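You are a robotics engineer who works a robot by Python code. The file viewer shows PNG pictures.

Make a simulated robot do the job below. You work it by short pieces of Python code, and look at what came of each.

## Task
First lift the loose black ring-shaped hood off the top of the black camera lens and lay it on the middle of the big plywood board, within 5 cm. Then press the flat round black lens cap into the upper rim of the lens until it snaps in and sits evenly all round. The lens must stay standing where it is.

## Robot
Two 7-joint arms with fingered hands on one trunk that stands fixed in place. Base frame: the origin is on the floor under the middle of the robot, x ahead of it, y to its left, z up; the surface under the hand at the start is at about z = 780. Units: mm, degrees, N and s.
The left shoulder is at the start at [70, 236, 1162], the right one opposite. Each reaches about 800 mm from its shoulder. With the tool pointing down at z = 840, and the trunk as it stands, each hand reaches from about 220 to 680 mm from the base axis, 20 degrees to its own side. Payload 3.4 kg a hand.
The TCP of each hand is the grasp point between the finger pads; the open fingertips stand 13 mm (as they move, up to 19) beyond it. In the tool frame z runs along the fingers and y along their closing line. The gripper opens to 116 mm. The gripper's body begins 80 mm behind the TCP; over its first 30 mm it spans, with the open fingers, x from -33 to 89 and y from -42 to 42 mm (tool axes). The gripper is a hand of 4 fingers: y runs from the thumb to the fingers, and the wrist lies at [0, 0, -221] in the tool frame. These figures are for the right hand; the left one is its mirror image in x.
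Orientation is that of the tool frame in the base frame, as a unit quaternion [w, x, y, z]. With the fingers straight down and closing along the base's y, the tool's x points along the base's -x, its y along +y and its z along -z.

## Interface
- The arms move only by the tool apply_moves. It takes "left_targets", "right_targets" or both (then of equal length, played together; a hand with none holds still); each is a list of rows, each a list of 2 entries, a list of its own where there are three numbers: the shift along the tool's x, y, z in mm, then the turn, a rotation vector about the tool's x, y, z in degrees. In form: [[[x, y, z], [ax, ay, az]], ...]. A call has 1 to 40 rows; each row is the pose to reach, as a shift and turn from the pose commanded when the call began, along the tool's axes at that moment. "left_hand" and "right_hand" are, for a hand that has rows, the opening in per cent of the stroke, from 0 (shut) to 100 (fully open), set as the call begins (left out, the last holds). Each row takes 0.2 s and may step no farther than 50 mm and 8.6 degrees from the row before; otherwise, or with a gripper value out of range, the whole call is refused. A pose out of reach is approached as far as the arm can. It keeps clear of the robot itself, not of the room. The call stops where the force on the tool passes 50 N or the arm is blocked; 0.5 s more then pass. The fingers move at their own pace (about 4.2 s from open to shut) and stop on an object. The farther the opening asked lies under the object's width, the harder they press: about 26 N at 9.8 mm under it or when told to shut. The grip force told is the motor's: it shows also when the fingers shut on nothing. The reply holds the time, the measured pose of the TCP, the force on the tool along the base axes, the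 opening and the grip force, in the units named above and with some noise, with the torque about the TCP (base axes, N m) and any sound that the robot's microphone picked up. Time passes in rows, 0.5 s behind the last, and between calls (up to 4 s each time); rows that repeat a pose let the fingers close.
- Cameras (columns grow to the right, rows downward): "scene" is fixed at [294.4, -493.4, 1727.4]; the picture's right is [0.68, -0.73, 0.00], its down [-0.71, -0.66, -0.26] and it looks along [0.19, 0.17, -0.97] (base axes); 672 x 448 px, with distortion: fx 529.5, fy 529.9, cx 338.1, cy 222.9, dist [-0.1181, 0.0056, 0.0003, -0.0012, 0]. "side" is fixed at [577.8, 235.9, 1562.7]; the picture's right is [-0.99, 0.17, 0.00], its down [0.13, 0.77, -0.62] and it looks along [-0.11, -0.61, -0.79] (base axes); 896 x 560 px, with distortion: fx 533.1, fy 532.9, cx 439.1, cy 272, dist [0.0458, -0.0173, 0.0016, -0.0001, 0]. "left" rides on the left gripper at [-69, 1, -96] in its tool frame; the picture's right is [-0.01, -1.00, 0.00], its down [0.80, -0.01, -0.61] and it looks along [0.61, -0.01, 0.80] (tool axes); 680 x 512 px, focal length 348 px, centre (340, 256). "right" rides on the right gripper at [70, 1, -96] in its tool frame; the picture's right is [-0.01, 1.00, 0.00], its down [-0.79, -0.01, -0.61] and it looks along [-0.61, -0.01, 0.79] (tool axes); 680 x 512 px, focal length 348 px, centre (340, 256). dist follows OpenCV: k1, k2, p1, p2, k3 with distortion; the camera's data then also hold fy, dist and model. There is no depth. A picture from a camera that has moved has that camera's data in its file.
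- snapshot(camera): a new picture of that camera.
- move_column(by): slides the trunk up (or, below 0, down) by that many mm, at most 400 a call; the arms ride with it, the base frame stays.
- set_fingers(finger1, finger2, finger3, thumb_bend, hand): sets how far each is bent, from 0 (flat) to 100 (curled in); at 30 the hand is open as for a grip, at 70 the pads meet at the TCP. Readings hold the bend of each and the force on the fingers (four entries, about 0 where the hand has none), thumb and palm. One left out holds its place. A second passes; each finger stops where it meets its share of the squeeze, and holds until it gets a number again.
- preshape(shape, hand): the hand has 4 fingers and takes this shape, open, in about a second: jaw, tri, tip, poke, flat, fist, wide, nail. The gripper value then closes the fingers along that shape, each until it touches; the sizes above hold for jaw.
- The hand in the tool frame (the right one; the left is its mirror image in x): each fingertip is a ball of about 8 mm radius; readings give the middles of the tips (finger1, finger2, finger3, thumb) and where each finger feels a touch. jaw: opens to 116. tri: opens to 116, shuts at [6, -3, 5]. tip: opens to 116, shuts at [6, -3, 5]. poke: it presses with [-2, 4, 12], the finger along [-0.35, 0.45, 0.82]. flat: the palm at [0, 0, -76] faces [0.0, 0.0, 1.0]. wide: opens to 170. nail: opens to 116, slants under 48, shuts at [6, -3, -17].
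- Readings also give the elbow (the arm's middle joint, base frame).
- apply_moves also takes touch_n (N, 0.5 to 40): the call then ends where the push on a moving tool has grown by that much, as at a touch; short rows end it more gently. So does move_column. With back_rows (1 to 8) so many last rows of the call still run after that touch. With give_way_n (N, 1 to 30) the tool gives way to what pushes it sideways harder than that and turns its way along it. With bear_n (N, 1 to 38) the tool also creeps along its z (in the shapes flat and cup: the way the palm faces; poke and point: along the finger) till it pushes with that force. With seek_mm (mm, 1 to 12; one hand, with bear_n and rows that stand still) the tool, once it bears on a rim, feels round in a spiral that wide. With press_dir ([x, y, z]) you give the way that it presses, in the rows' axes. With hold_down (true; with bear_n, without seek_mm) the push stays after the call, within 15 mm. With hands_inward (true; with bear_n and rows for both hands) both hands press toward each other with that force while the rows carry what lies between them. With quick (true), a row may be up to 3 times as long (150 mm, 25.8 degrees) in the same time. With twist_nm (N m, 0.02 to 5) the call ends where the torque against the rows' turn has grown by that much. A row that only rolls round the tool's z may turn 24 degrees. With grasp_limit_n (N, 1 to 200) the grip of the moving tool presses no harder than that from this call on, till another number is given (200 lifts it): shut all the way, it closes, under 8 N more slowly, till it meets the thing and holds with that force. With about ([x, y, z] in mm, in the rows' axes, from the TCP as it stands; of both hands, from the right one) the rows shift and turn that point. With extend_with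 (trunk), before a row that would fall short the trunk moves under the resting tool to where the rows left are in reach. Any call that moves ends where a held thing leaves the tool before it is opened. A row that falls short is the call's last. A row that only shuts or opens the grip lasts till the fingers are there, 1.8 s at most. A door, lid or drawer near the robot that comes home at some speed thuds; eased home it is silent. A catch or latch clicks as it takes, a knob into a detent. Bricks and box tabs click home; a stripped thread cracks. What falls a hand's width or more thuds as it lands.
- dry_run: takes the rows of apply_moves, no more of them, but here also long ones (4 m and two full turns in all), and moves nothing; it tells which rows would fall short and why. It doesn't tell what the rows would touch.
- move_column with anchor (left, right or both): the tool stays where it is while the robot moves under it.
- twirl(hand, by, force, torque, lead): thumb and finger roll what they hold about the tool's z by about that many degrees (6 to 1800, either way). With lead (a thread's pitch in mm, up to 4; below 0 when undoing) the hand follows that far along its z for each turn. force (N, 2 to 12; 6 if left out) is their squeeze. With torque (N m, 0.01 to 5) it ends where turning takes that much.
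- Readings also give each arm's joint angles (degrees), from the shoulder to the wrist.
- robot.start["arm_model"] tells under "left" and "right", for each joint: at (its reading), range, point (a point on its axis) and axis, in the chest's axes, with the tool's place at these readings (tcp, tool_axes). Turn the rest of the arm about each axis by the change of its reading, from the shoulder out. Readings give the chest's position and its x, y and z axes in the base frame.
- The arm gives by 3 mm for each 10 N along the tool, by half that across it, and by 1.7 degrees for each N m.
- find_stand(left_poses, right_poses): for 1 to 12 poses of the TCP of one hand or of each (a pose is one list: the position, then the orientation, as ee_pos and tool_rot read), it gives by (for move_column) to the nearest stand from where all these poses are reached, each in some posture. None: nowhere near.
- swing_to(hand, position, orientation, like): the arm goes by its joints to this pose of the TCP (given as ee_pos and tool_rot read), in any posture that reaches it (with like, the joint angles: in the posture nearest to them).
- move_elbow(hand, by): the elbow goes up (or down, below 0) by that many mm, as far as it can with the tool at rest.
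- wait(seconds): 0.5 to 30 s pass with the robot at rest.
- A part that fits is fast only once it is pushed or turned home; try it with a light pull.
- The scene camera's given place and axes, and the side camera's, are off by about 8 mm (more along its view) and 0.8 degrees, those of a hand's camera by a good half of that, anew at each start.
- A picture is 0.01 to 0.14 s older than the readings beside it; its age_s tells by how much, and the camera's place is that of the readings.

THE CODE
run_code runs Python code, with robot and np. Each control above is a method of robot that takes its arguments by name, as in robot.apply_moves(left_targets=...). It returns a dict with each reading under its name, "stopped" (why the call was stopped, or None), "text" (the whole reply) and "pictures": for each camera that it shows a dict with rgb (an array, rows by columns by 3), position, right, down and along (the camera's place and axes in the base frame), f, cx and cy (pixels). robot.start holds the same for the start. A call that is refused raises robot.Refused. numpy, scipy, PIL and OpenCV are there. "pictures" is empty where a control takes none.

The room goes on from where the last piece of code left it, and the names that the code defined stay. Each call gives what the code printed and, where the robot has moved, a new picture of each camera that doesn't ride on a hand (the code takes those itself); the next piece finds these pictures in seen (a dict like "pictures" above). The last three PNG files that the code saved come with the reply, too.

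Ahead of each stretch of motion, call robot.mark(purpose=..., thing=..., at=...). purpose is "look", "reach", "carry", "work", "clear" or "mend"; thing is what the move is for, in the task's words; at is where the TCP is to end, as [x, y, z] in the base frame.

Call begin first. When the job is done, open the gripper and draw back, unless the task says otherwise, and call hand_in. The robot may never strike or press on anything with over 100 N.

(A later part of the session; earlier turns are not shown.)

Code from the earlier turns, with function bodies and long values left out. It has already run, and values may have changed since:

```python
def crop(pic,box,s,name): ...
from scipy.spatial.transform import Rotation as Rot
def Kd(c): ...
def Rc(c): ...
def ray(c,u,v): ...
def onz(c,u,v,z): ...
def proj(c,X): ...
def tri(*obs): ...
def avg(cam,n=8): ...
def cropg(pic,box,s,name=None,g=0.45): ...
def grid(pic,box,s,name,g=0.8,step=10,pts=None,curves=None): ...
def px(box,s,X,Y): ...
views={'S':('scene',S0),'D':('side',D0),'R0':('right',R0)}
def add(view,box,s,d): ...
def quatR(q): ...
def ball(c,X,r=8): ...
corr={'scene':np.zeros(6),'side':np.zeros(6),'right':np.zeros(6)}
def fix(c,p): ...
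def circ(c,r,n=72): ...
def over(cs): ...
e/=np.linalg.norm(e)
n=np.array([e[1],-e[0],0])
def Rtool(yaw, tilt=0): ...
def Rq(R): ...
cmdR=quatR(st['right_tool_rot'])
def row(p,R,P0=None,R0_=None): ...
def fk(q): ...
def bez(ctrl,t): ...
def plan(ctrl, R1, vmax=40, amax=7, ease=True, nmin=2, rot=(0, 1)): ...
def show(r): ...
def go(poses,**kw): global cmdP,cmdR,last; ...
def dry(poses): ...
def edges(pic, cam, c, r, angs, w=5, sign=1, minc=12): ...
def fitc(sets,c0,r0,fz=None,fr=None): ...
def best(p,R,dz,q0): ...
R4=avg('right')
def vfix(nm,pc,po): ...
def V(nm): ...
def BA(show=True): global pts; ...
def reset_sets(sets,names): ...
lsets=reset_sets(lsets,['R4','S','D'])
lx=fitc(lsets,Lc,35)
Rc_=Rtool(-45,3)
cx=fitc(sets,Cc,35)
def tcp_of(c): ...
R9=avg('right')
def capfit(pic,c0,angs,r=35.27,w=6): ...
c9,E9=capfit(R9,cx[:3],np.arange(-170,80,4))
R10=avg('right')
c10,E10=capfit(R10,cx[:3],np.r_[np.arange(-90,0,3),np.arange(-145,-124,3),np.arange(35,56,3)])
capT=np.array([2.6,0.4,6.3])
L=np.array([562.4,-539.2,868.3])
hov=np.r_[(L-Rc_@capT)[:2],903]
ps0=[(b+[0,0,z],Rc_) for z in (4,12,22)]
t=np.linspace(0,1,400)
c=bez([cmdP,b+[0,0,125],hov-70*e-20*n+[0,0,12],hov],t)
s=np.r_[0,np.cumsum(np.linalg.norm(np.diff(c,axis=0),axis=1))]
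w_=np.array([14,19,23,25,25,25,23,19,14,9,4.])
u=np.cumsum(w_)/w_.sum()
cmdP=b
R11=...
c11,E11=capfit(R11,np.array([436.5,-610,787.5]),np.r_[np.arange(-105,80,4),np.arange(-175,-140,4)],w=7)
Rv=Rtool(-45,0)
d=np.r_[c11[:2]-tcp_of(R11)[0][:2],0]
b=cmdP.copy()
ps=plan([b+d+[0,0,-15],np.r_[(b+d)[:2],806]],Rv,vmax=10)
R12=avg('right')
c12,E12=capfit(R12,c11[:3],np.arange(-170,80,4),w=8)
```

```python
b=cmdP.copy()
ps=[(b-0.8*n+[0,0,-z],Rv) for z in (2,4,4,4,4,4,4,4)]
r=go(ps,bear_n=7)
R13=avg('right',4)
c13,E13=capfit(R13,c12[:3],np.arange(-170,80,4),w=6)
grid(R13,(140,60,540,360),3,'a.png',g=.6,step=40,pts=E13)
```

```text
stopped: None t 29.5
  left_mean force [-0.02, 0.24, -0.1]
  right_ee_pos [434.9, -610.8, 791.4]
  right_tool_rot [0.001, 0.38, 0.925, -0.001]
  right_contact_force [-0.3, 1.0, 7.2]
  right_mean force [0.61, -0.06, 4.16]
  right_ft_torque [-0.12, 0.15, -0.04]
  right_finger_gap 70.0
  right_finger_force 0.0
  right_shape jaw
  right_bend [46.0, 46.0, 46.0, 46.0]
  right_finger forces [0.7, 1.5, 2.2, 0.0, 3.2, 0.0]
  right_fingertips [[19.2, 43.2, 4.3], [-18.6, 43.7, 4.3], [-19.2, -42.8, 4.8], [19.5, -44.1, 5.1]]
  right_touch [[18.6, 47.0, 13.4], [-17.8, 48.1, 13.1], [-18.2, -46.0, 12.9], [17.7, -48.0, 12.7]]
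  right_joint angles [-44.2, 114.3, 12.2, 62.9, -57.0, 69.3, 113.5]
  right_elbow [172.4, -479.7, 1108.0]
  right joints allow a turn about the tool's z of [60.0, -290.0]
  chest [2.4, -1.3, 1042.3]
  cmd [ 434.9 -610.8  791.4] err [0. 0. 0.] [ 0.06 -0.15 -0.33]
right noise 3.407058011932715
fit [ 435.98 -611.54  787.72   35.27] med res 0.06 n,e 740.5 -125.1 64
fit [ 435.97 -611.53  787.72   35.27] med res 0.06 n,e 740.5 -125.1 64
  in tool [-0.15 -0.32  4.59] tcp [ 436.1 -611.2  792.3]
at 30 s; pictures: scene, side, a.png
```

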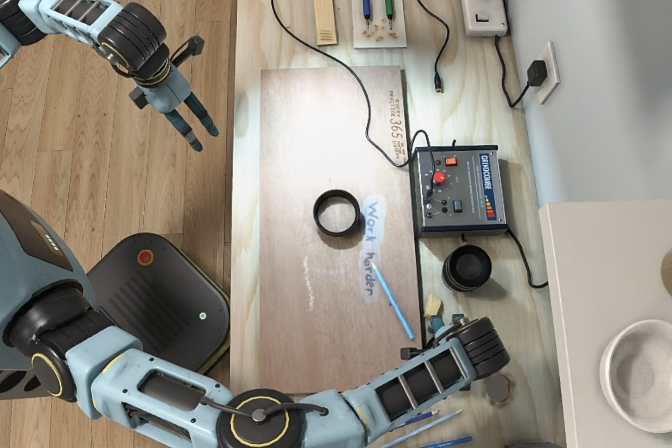

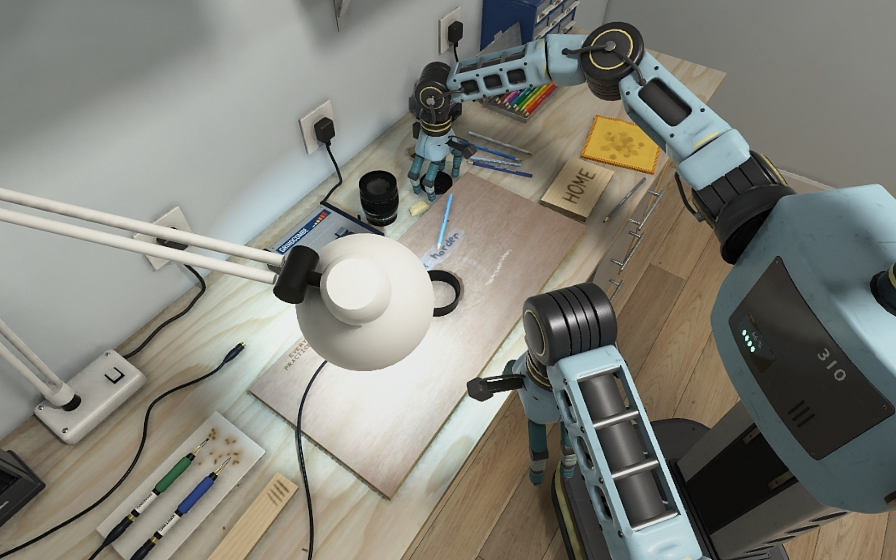

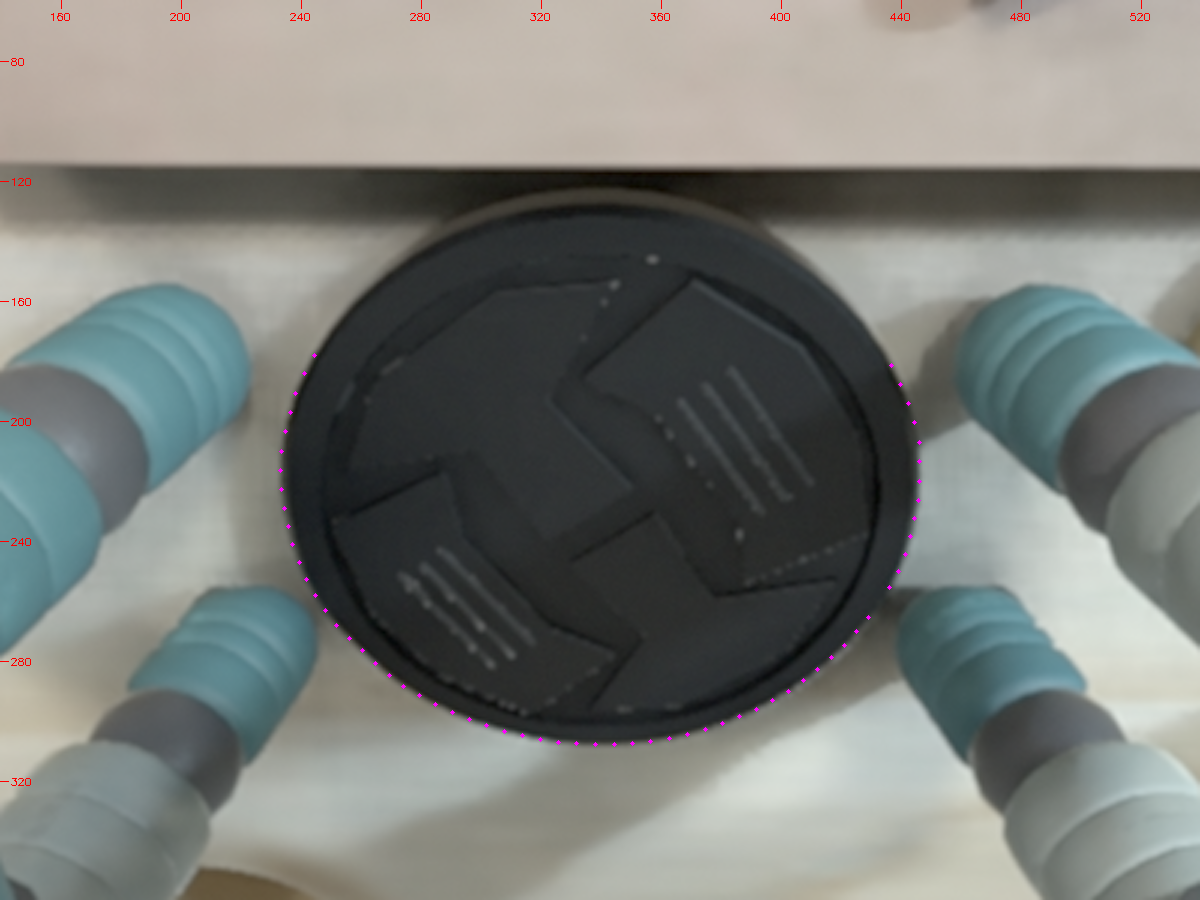

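```python
r=go([(cmdP,cmdR)]*7,right_hand=40,grasp_limit_n=7,bear_n=7)
R14=avg('right',6)
angsH=np.r_[np.arange(-85,-5,3),np.arange(-145,-124,3),np.arange(35,56,3)]
c14,E14=capfit(R14,c13[:3],angsH,w=6)
grid(R14,(140,60,540,360),3,'a.png',g=.6,step=40,pts=E14)
```

```text
stopped: None t 31.3
  left_mean force [0.37, -0.04, -0.14]
  right_ee_pos [434.8, -611.1, 791.7]
  right_tool_rot [0.002, 0.381, 0.925, 0.001]
  right_contact_force [0.7, -1.2, 7.2]
  right_mean force [0.47, -0.37, 7.51]
  right_ft_torque [-0.05, 0.0, -0.03]
  right_finger_gap 56.2
  right_finger_force 6.5
  right_shape jaw
  right_bend [51.0, 51.0, 50.0, 50.0]
  right_finger forces [7.8, 7.3, 8.6, 0.0, 6.4, 0.0]
  right_fingertips [[19.2, 35.6, 4.3], [-19.7, 36.0, 5.7], [-18.9, -36.9, 4.6], [17.1, -36.9, 3.4]]
  right_touch [[17.1, 32.6, 7.6], [-16.8, 33.2, 7.2], [-15.6, -34.4, 7.7], [17.5, -31.8, 5.5]]
  right_joint angles [-43.7, 114.0, 11.9, 63.2, -57.3, 69.2, 113.7]
  right_elbow [171.2, -483.8, 1108.4]
  right joints allow a turn about the tool's z of [60.0, -290.0]
  chest [2.5, -1.7, 1042.3]
  cmd [ 434.8 -611.1  791.7] err [0. 0. 0.] [-0.19 -0.17 -0.23]
right noise 4.623698393442174
fit [ 435.5  -611.82  788.27   35.27] med res 0.07 n,e 740.4 -125.6 43
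fit [ 435.51 -611.81  788.28   35.27] med res 0.06 n,e 740.4 -125.6 43
  in tool [-0.01 -0.21  4.88] tcp [ 435.6 -611.7  793.2]
at 31 s; pictures: scene, side, a.png
```

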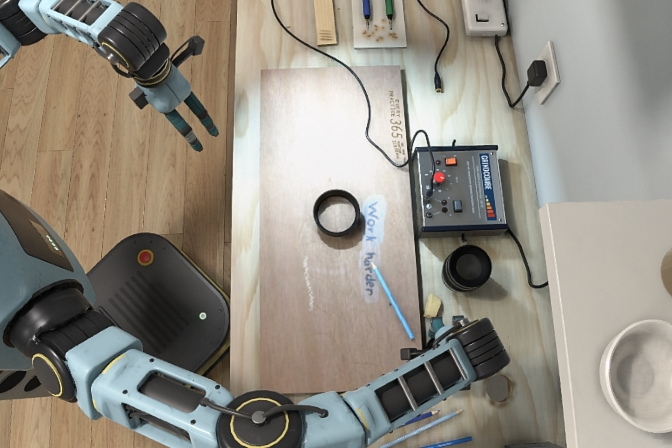

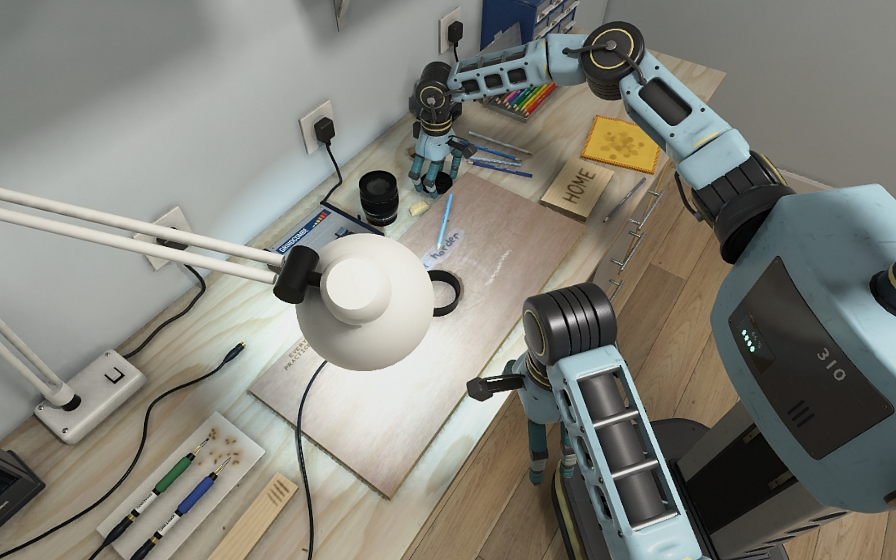

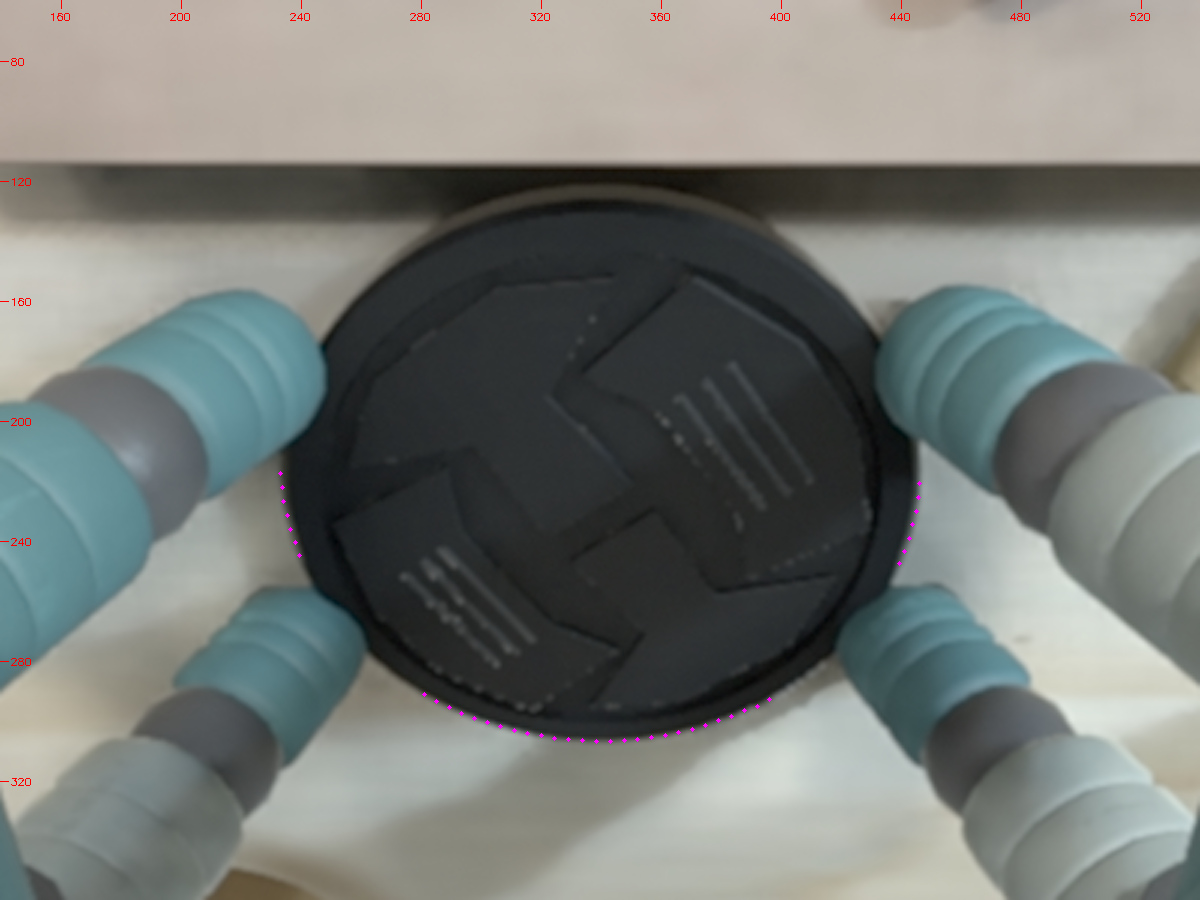

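```python
robot.mark(purpose='carry',thing='black lens cap',at=[562.4,-539.2,877.])
b=cmdP.copy()
r=go([(b+[0,0,z],Rv) for z in (3,8,15,22)])
R15=avg('right',6)
p,Rt=tcp_of(R15)
c15,E15=capfit(R15,p+Rt@np.array([0,-.2,5]),angsH,w=6)
grid(R15,(140,60,540,360),3,'a.png',g=.6,step=40,pts=E15)
```

```text
stopped: None t 32.6
  right_ee_pos [435.8, -610.3, 811.4]
  right_tool_rot [0.001, 0.381, 0.925, 0.002]
  right_contact_force [0.1, 0.2, 0.4]
  right_ft_torque [0.01, -0.01, 0.03]
  right_finger_gap 56.1
  right_finger_force 7.6
  right_shape jaw
  right_bend [51.0, 51.0, 50.0, 50.0]
  right_finger forces [5.9, 5.8, 6.3, 0.0, 5.3, 0.0]
  right_fingertips [[18.6, 34.6, 5.1], [-19.7, 36.0, 5.7], [-18.8, -36.8, 5.0], [17.1, -36.9, 3.4]]
  right_touch [[16.0, 30.4, 6.0], [-15.8, 31.1, 5.8], [-16.1, -32.8, 6.4], [16.4, -30.4, 4.7]]
  right_joint angles [-39.7, 114.2, 10.7, 63.7, -58.0, 71.8, 114.0]
  right_elbow [165.9, -484.8, 1115.9]
  right joints allow a turn about the tool's z of [60.0, -290.0]
  chest [2.2, -1.9, 1041.3]
  cmd [ 434.8 -611.1  813.7] err [ 1.   0.8 -2.3] [-0.26 -0.02 -0.23]
right noise 3.8869019491882564
fit [ 437.68 -610.13  807.16   35.27] med res 0.03 n,e 740.7 -122.9 43
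fit [ 437.67 -610.13  807.16   35.27] med res 0.03 n,e 740.7 -122.9 43
  in tool [ 0.26 -0.21  5.39] tcp [ 438.  -610.2  812.5]
at 33 s; pictures: scene, side, a.png
```

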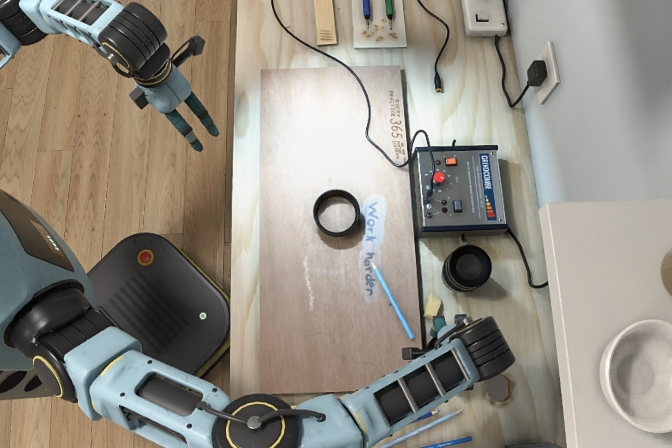

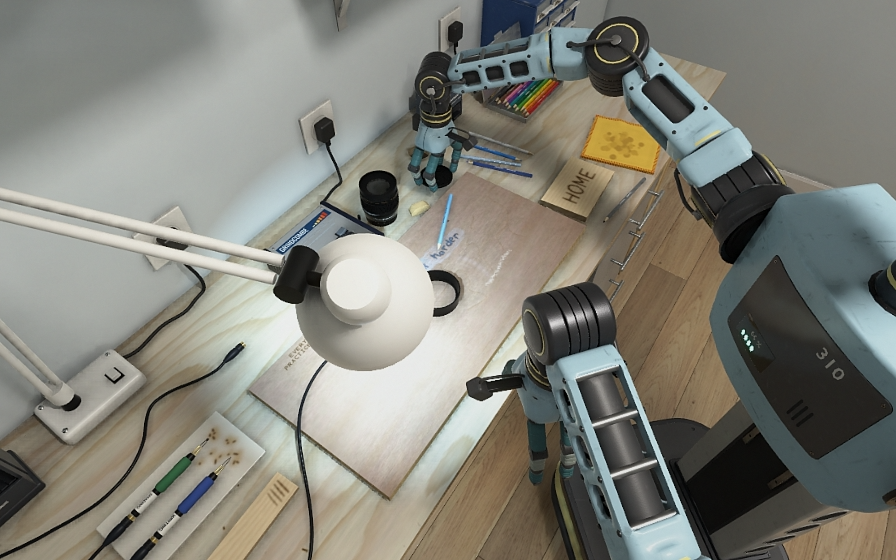

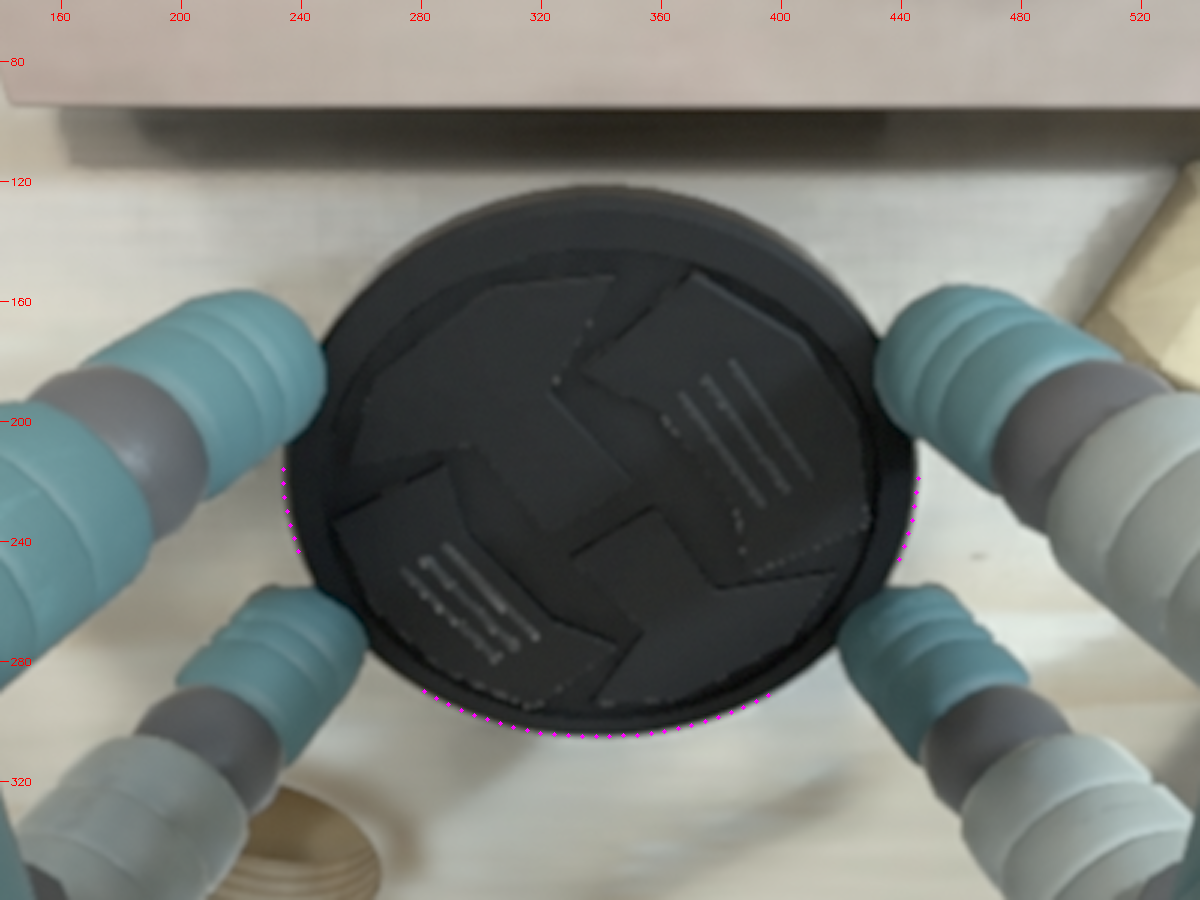

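```python
Rl=Rtool(-45,1.8)
cmdP=cmdP+[1,0,-1.5]
capT=np.array([0.2,-0.2,5.3])
hov=np.r_[(L-Rl@capT)[:2],900]; print(hov)
b=cmdP.copy()
ps=plan([b+[0,0,105],hov-70*e-25*n+[0,0,12],hov],Rl,vmax=24)
print([(round(p@e),round(p[2])) for p,_ in ps])
d=robot.dry_run(right_targets=[row(p,R) for p,R in ps])['text']; print(d)
if d.startswith('every'):
    r=go(ps)
    R16=avg('right',10);views['R16']=('right',R16)
    p,Rt=tcp_of(R16); print(p)
    grid(R16,(0,0,680,512),2,'a.png',g=.6,step=40,curves=[proj(V('R16'),circ(lx[:3],lx[3]))],pts=np.vstack([E15,proj(V('R16'),[pts[k] for k in ('tdot','led1','led2','wsock')])]))
    D16=avg('side',4); grid(D16,(335,135,425,230),10,'b.png',g=.6)
```

```text
[ 562.5650559  -539.08221319  900.        ]
[(-125, 822), (-124, 835), (-120, 852), (-114, 870), (-101, 887), (-83, 899), (-62, 905), (-41, 906), (-22, 905), (-6, 903), (7, 901), (16, 900)]
every row is in reach
right fingertips at the last pose, as now bent (base frame): [[573.0, -500.0, 895.0], [601.0, -526.0, 897.0], [549.0, -578.0, 896.0], [524.0, -551.0, 896.0]]
stopped: None t 35.6
  right_ee_pos [562.0, -537.8, 901.1]
  right_tool_rot [0.015, 0.381, 0.925, -0.005]
  right_contact_force [-0.1, -0.5, -0.7]
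  right_ft_torque [0.0, -0.03, 0.01]
  right_finger_gap 56.1
  right_finger_force 6.8
  right_shape jaw
  right_bend [51.0, 51.0, 50.0, 50.0]
  right_finger forces [6.0, 5.7, 6.3, 0.0, 5.3, 0.0]
  right_fingertips [[18.6, 34.6, 5.1], [-19.7, 36.0, 5.7], [-18.8, -36.8, 5.0], [17.1, -36.9, 3.4]]
  right_touch [[15.1, 30.2, 7.2], [-15.8, 30.9, 6.7], [-16.1, -32.3, 6.1], [15.4, -30.2, 5.0]]
  right_joint angles [-63.4, 140.9, 25.0, 30.2, -39.9, 85.4, 112.4]
  right_elbow [280.8, -399.5, 1115.5]
  right joints allow a turn about the tool's z of [60.0, -280.0]
  chest [2.6, -1.6, 1041.3]
  cmd [ 562.6 -539.1  900. ] err [-0.6  1.3  1.1] [-0.13 -0.01 -0.23]
right noise 2.281876849496985
[ 563.25039097 -538.37086457  901.12128228]
side noise 0.6031686014727878
at 36 s; pictures: scene, side, a.png, b.png
```

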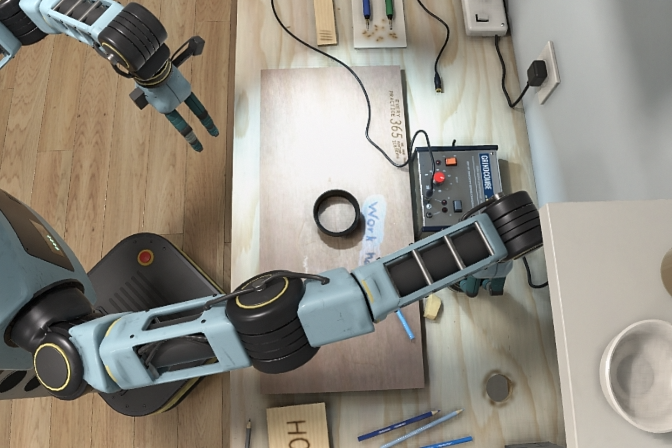

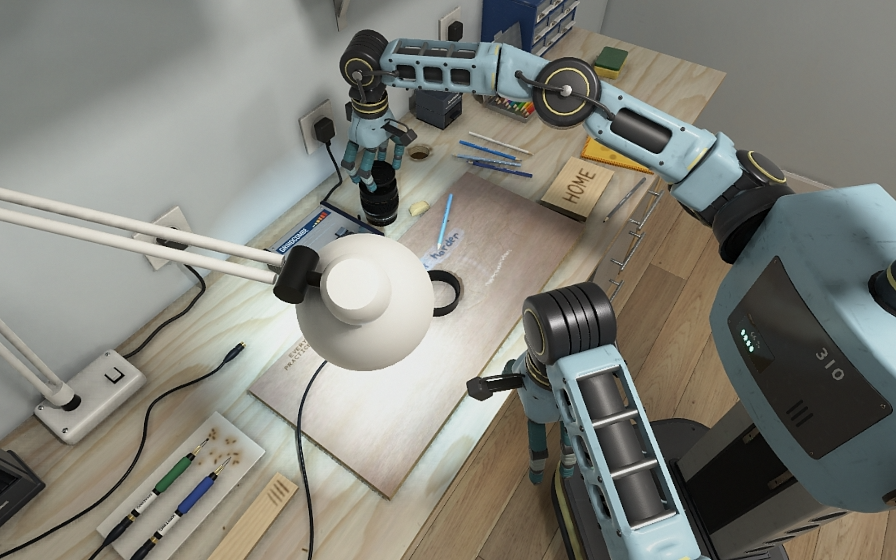

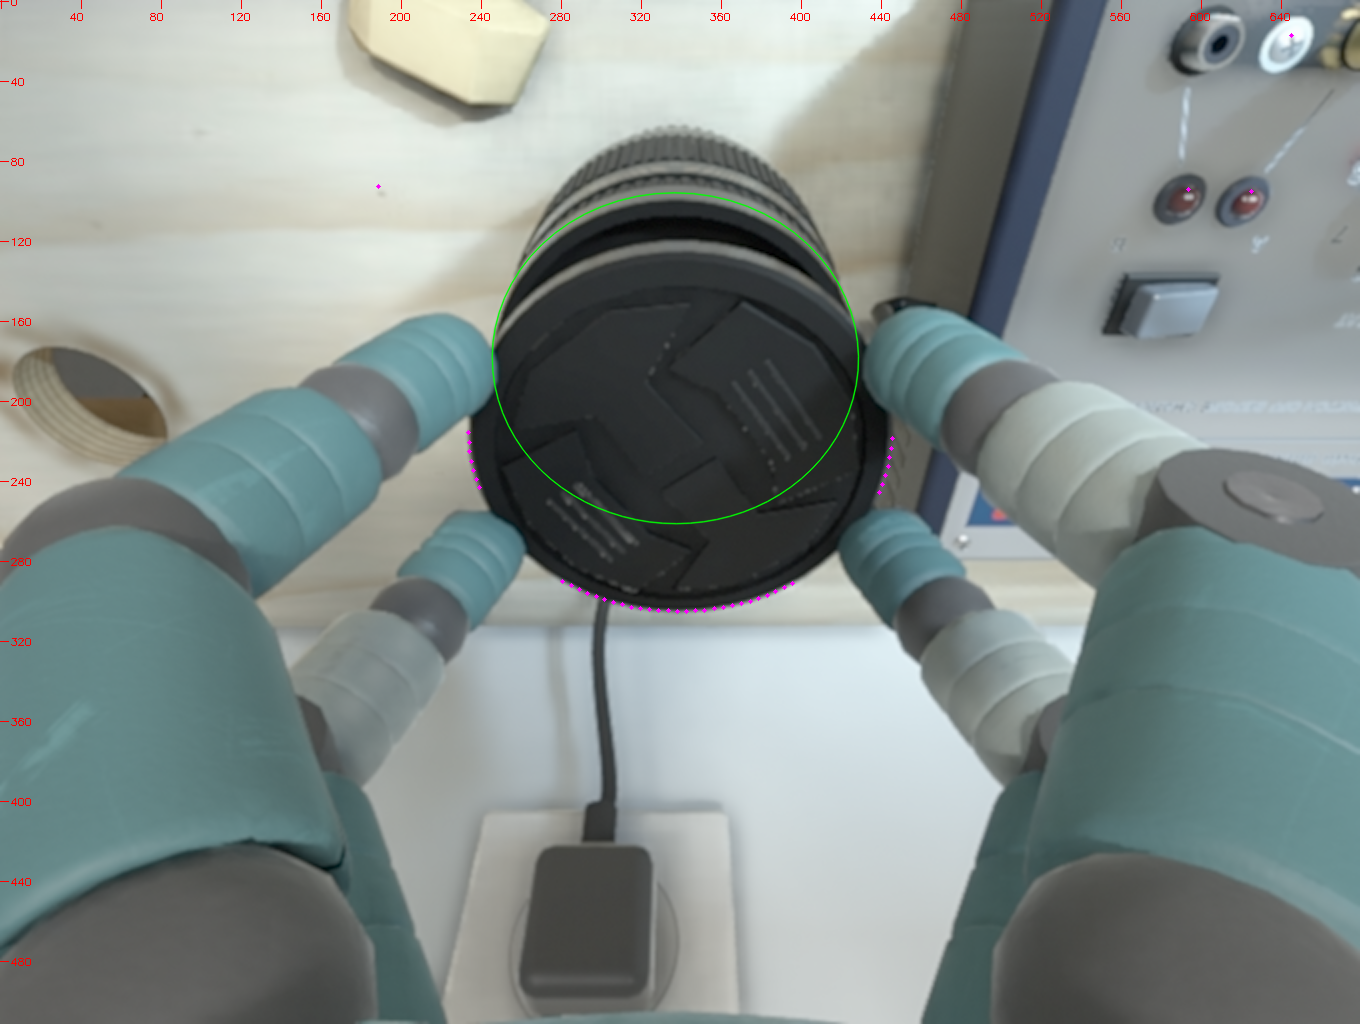

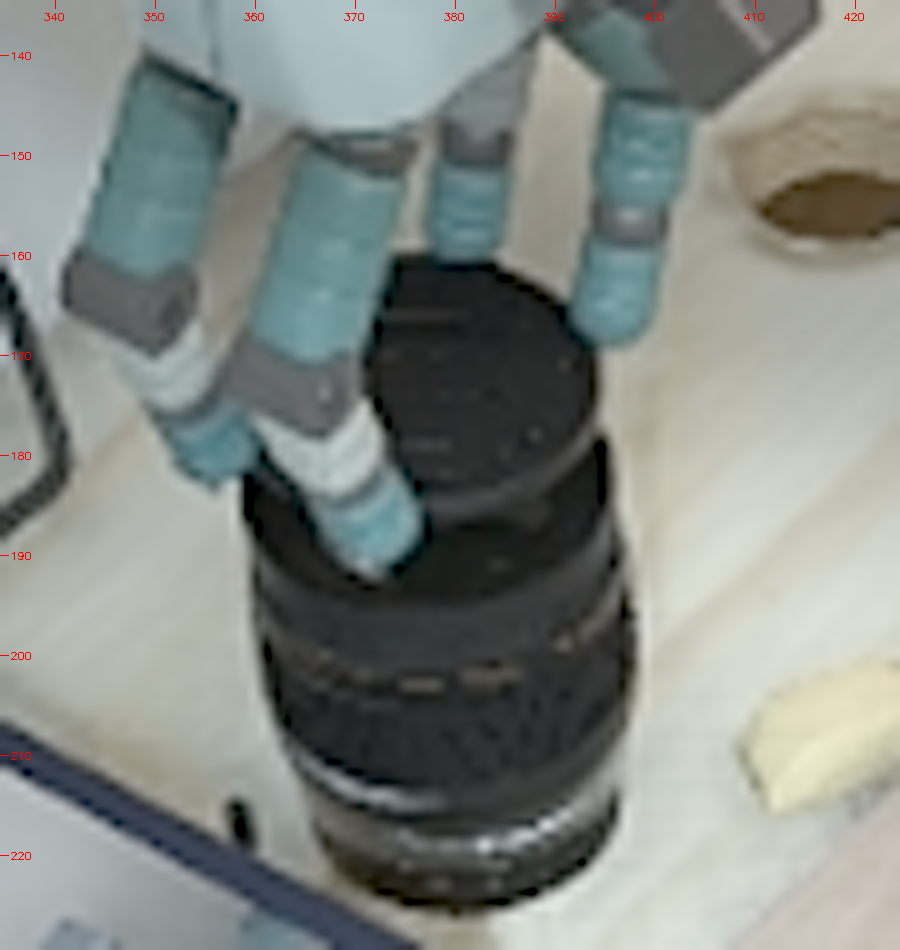

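```python
c=V('R4')
En=edges(R4,c,lx[:3],lx[3],np.arange(90,181,3),w=3)
Ef=lsets[0][1]
l4=fitc([(c,np.vstack([En,Ef]))]+reset_sets(lsets,['R4','S','D'])[1:],lx[:3],36)
l4b=fitc([(c,np.vstack([En,Ef]))],lx[:3],36,fz=l4[2])
def rel(pic,lr=None,la=np.arange(78,193,2),name='a.png'):
    c=fix(pic,corr['right']);p,Rt=tcp_of(pic);lr=lr or l4b[3]
    E=edges(pic,c,l4b[:3]+1.0*n,lr,la,w=3.5);x=fitc([(c,E)],l4b[:3],lr,fr=lr,fz=l4b[2])
    E=edges(pic,c,x[:3],lr,la,w=1.5);x=fitc([(c,E)],x[:3],lr,fr=lr,fz=l4b[2]);x2=fitc([(c,E)],x[:3],lr,fr=lr)
    # cap in the tool frame (z flipped so that the fitter's plane is the tool's)
    F=np.diag([-1.,1,-1]);Q=Rot.from_euler('z',-45,degrees=True).as_matrix()@F@Rt.T
    ct=dict(c);ct['position']=Q@(c['position']-p);ct['right'],ct['down'],ct['along']=Rc(c)@Q.T
    an=np.r_[angsH,np.arange(92,179,3)]
    Ec=edges(pic,ct,[0,0,-5.3],35.27,an,w=3);y=fitc([(ct,Ec)],np.array([0,0,-5.3]),35.27,fr=35.27)
    cw=p+Q.T@y[:3]; cb=p+Q.T@(y[:3]-[0,0,6])
    print('cap top',cw.round(2),'lens-cap n,e (z fixed)',((x[:3]-cb)@n).round(2),((x[:3]-cb)@e).round(2),' (z free)',((x2[:3]-cb)@n).round(2),((x2[:3]-cb)@e).round(2),'dz',(cw[2]-x2[2]).round(2))
    grid(pic,(215,55,465,320),4,name,g=.55,step=20,pts=np.vstack([E,Ec]),curves=[proj(c,circ(x[:3],lr)),proj(ct,circ(y[:3],35.27))])
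    return x,x2,cb
x,x2,cb=rel(R16)
```

```text
fit [ 562.12 -538.83  868.51   36.38] med res 0.1 n,e 778.5 15.5 124
fit [ 562.1  -538.89  868.51   36.45] med res 0.03 n,e 778.5 15.4 67
fit [ 563.5  -540.12  868.51   36.45] med res 0.02 n,e 780.4 15.5 60
fit [ 563.5  -540.12  868.51   36.45] med res 0.01 n,e 780.4 15.5 60
fit [ 563.53 -540.14  868.34   36.45] med res 0.01 n,e 780.4 15.5 60
fit [-0.37 -0.24 -5.63 35.27] med res 0.06 n,e -0.1 -0.4 72
cap top [ 563.01 -538.72  895.49] lens-cap n,e (z fixed) 1.15 -0.66  (z free) 1.19 -0.66 dz 27.15
at 36 s; pictures: a.png
```

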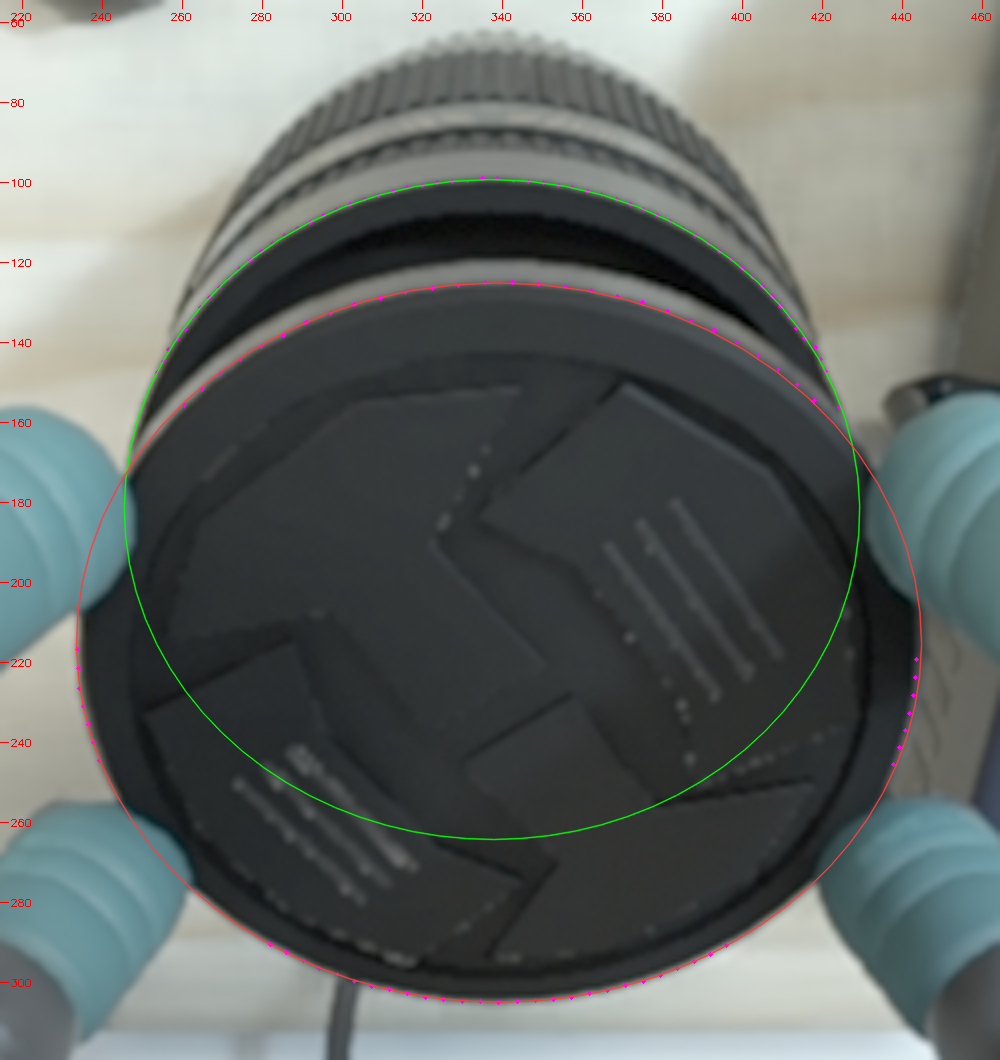

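```python
b=cmdP.copy(); d=0.6*n-0.4*e
r=go([(b+d*k+[0,0,-z],Rl) for k,z in [(.4,3),(.8,7),(1,11),(1,13.5),(1,14.5)]])
R17=avg('right',8)
x,x2,cb=rel(R17,la=np.arange(95,176,2))
```

```text
stopped: None t 37.6
  right_ee_pos [562.4, -539.2, 887.1]
  right_tool_rot [0.016, 0.381, 0.925, -0.006]
  right_contact_force [0.8, 0.2, -0.8]
  right_ft_torque [-0.04, -0.03, 0.02]
  right_finger_gap 56.1
  right_finger_force 7.3
  right_shape jaw
  right_bend [51.0, 51.0, 50.0, 50.0]
  right_finger forces [6.0, 5.7, 6.3, 0.0, 5.4, 0.0]
  right_fingertips [[18.6, 34.6, 5.1], [-19.7, 36.0, 5.7], [-18.8, -36.8, 5.0], [17.1, -36.9, 3.4]]
  right_touch [[15.3, 30.3, 6.8], [-16.6, 30.6, 6.3], [-16.2, -32.3, 6.1], [15.6, -31.0, 6.0]]
  right_joint angles [-64.4, 140.4, 24.8, 31.5, -39.8, 83.1, 112.8]
  right_elbow [274.5, -399.3, 1113.7]
  right joints allow a turn about the tool's z of [60.0, -280.0]
  chest [2.7, -1.6, 1041.3]
  cmd [ 562.7 -539.8  885.5] err [-0.3  0.6  1.6] [-0.07 -0.16 -0.23]
right noise 3.7968235986229932
fit [ 563.   -540.66  868.51   36.45] med res 0.05 n,e 780.4 14.8 43
fit [ 562.92 -540.81  868.51   36.45] med res 0.02 n,e 780.5 14.6 43
fit [ 562.71 -540.6   869.64   36.45] med res 0.02 n,e 780.2 14.6 43
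fit [-0.39 -0.22 -5.57 35.27] med res 0.07 n,e -0.1 -0.4 72
cap top [ 563.39 -540.32  881.17] lens-cap n,e (z fixed) -0.19 -0.69  (z free) -0.49 -0.68 dz 11.52
at 38 s; pictures: scene, side, a.png
```

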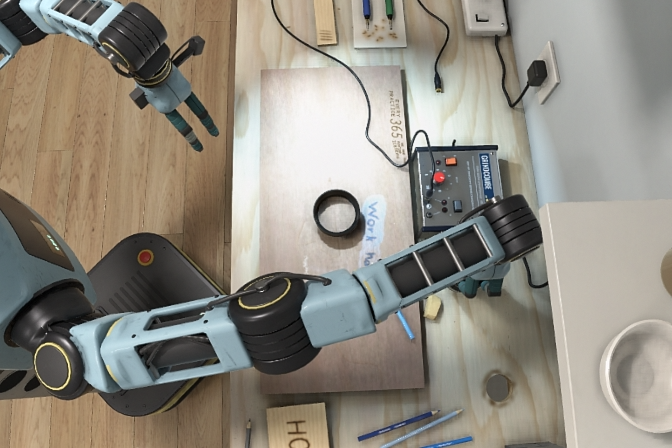

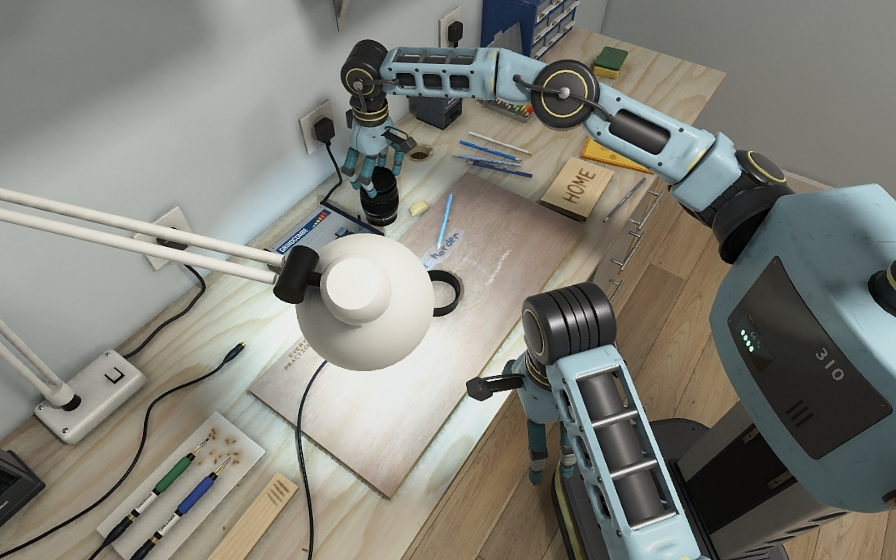

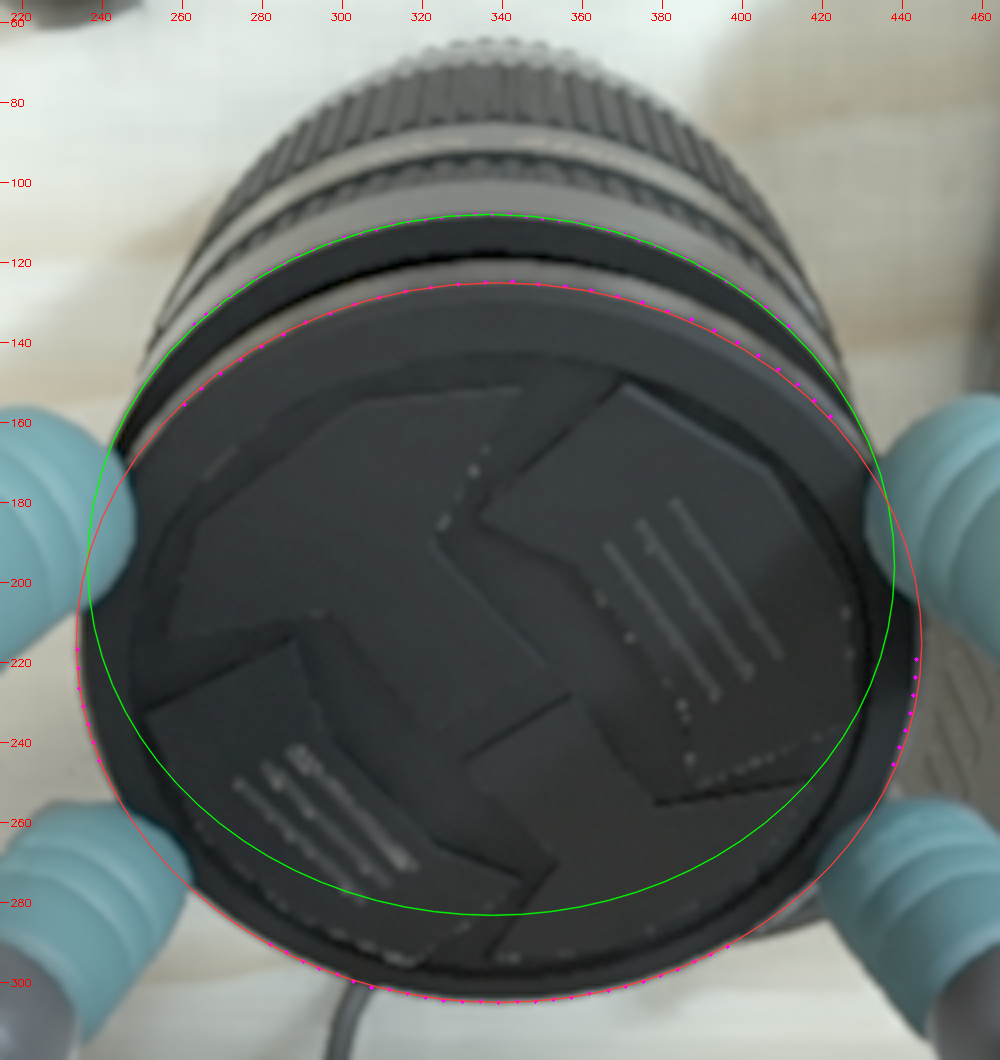

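```python
b=cmdP.copy(); d=-0.3*n-0.8*e
r=go([(b+d*k+[0,0,-z],Rl) for k,z in [(.7,1),(1,2),(1,3),(1,4),(1,5),(1,6),(1,7),(1,8),(1,9),(1,10),(1,11)]],touch_n=3.5)
print([l for l in r['text'].split('\n') if not l.startswith(('left','right'))])
R18=avg('right',8)
x,x2,cb=rel(R18,la=np.arange(95,176,2))
D18=avg('side',4); grid(D18,(335,135,425,230),10,'b.png',g=.6)
```

```text
stopped: stopped in row 10 (right hand): the force on the tool changed by as much as was asked; the commanded pose now lies on the row's line, as far along as the tool got t 40.1
  right_ee_pos [561.4, -538.9, 880.3]
  right_tool_rot [0.017, 0.381, 0.924, -0.006]
  right_contact_force [-0.9, 0.2, 2.0]
  right_ft_torque [0.01, -0.01, 0.03]
  right_finger_gap 56.1
  right_finger_force 6.6
  right_shape jaw
  right_bend [51.0, 51.0, 50.0, 50.0]
  right_finger forces [6.3, 6.2, 6.8, 0.1, 5.9, 0.0]
  right_fingertips [[18.6, 34.6, 5.1], [-19.7, 36.0, 5.7], [-18.8, -36.8, 5.0], [17.1, -36.9, 3.4]]
  right_touch [[16.0, 29.7, 5.7], [-15.4, 30.8, 6.3], [-15.6, -31.8, 4.2], [15.3, -30.4, 5.2]]
  right_joint angles [-64.3, 139.9, 24.5, 32.8, -39.8, 82.1, 113.1]
  right_elbow [279.5, -403.3, 1110.4]
  right joints allow a turn about the tool's z of [60.0, -280.0]
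  stopped in row 10 (right hand) the force on the tool changed by as much as was asked; the commanded pose now lies on the row's line, as far along as the tool got
  chest [3.2, -0.3, 1041.8]
  cmd [ 561.4 -538.9  880.3] err [0. 0. 0.] [-0.11 -0.26 -0.18]
['time: 40.1', 'trunk travel left (down, up): [-549.0, 391.0]', 'chest position: [3.2, -0.3, 1041.8]', 'chest axes: [[1.0, 0.0, -0.0029], [0.0001, 1.0, 0.0013], [0.0029, -0.0013, 1.0]]', "stopped in row 10 (right hand): the force on the tool changed by as much as was asked; the commanded pose now lies on the row's line, as far along as the tool got"]
right noise 7.272396509722528
fit [ 563.34 -540.43  868.51   36.45] med res 0.04 n,e 780.5 15.2 43
fit [ 563.16 -540.93  868.51   36.45] med res 0.02 n,e 780.7 14.7 43
fit [ 562.99 -540.76  869.33   36.45] med res 0.01 n,e 780.5 14.7 43
fit [-0.46 -0.06 -4.82 35.27] med res 0.07 n,e -0.3 -0.4 69
cap top [ 562.57 -540.36  876.02] lens-cap n,e (z fixed) 0.61 0.01  (z free) 0.37 0.0 dz 6.68
side noise 0.6029524025989617
at 40 s; pictures: scene, side, a.png, b.png
```

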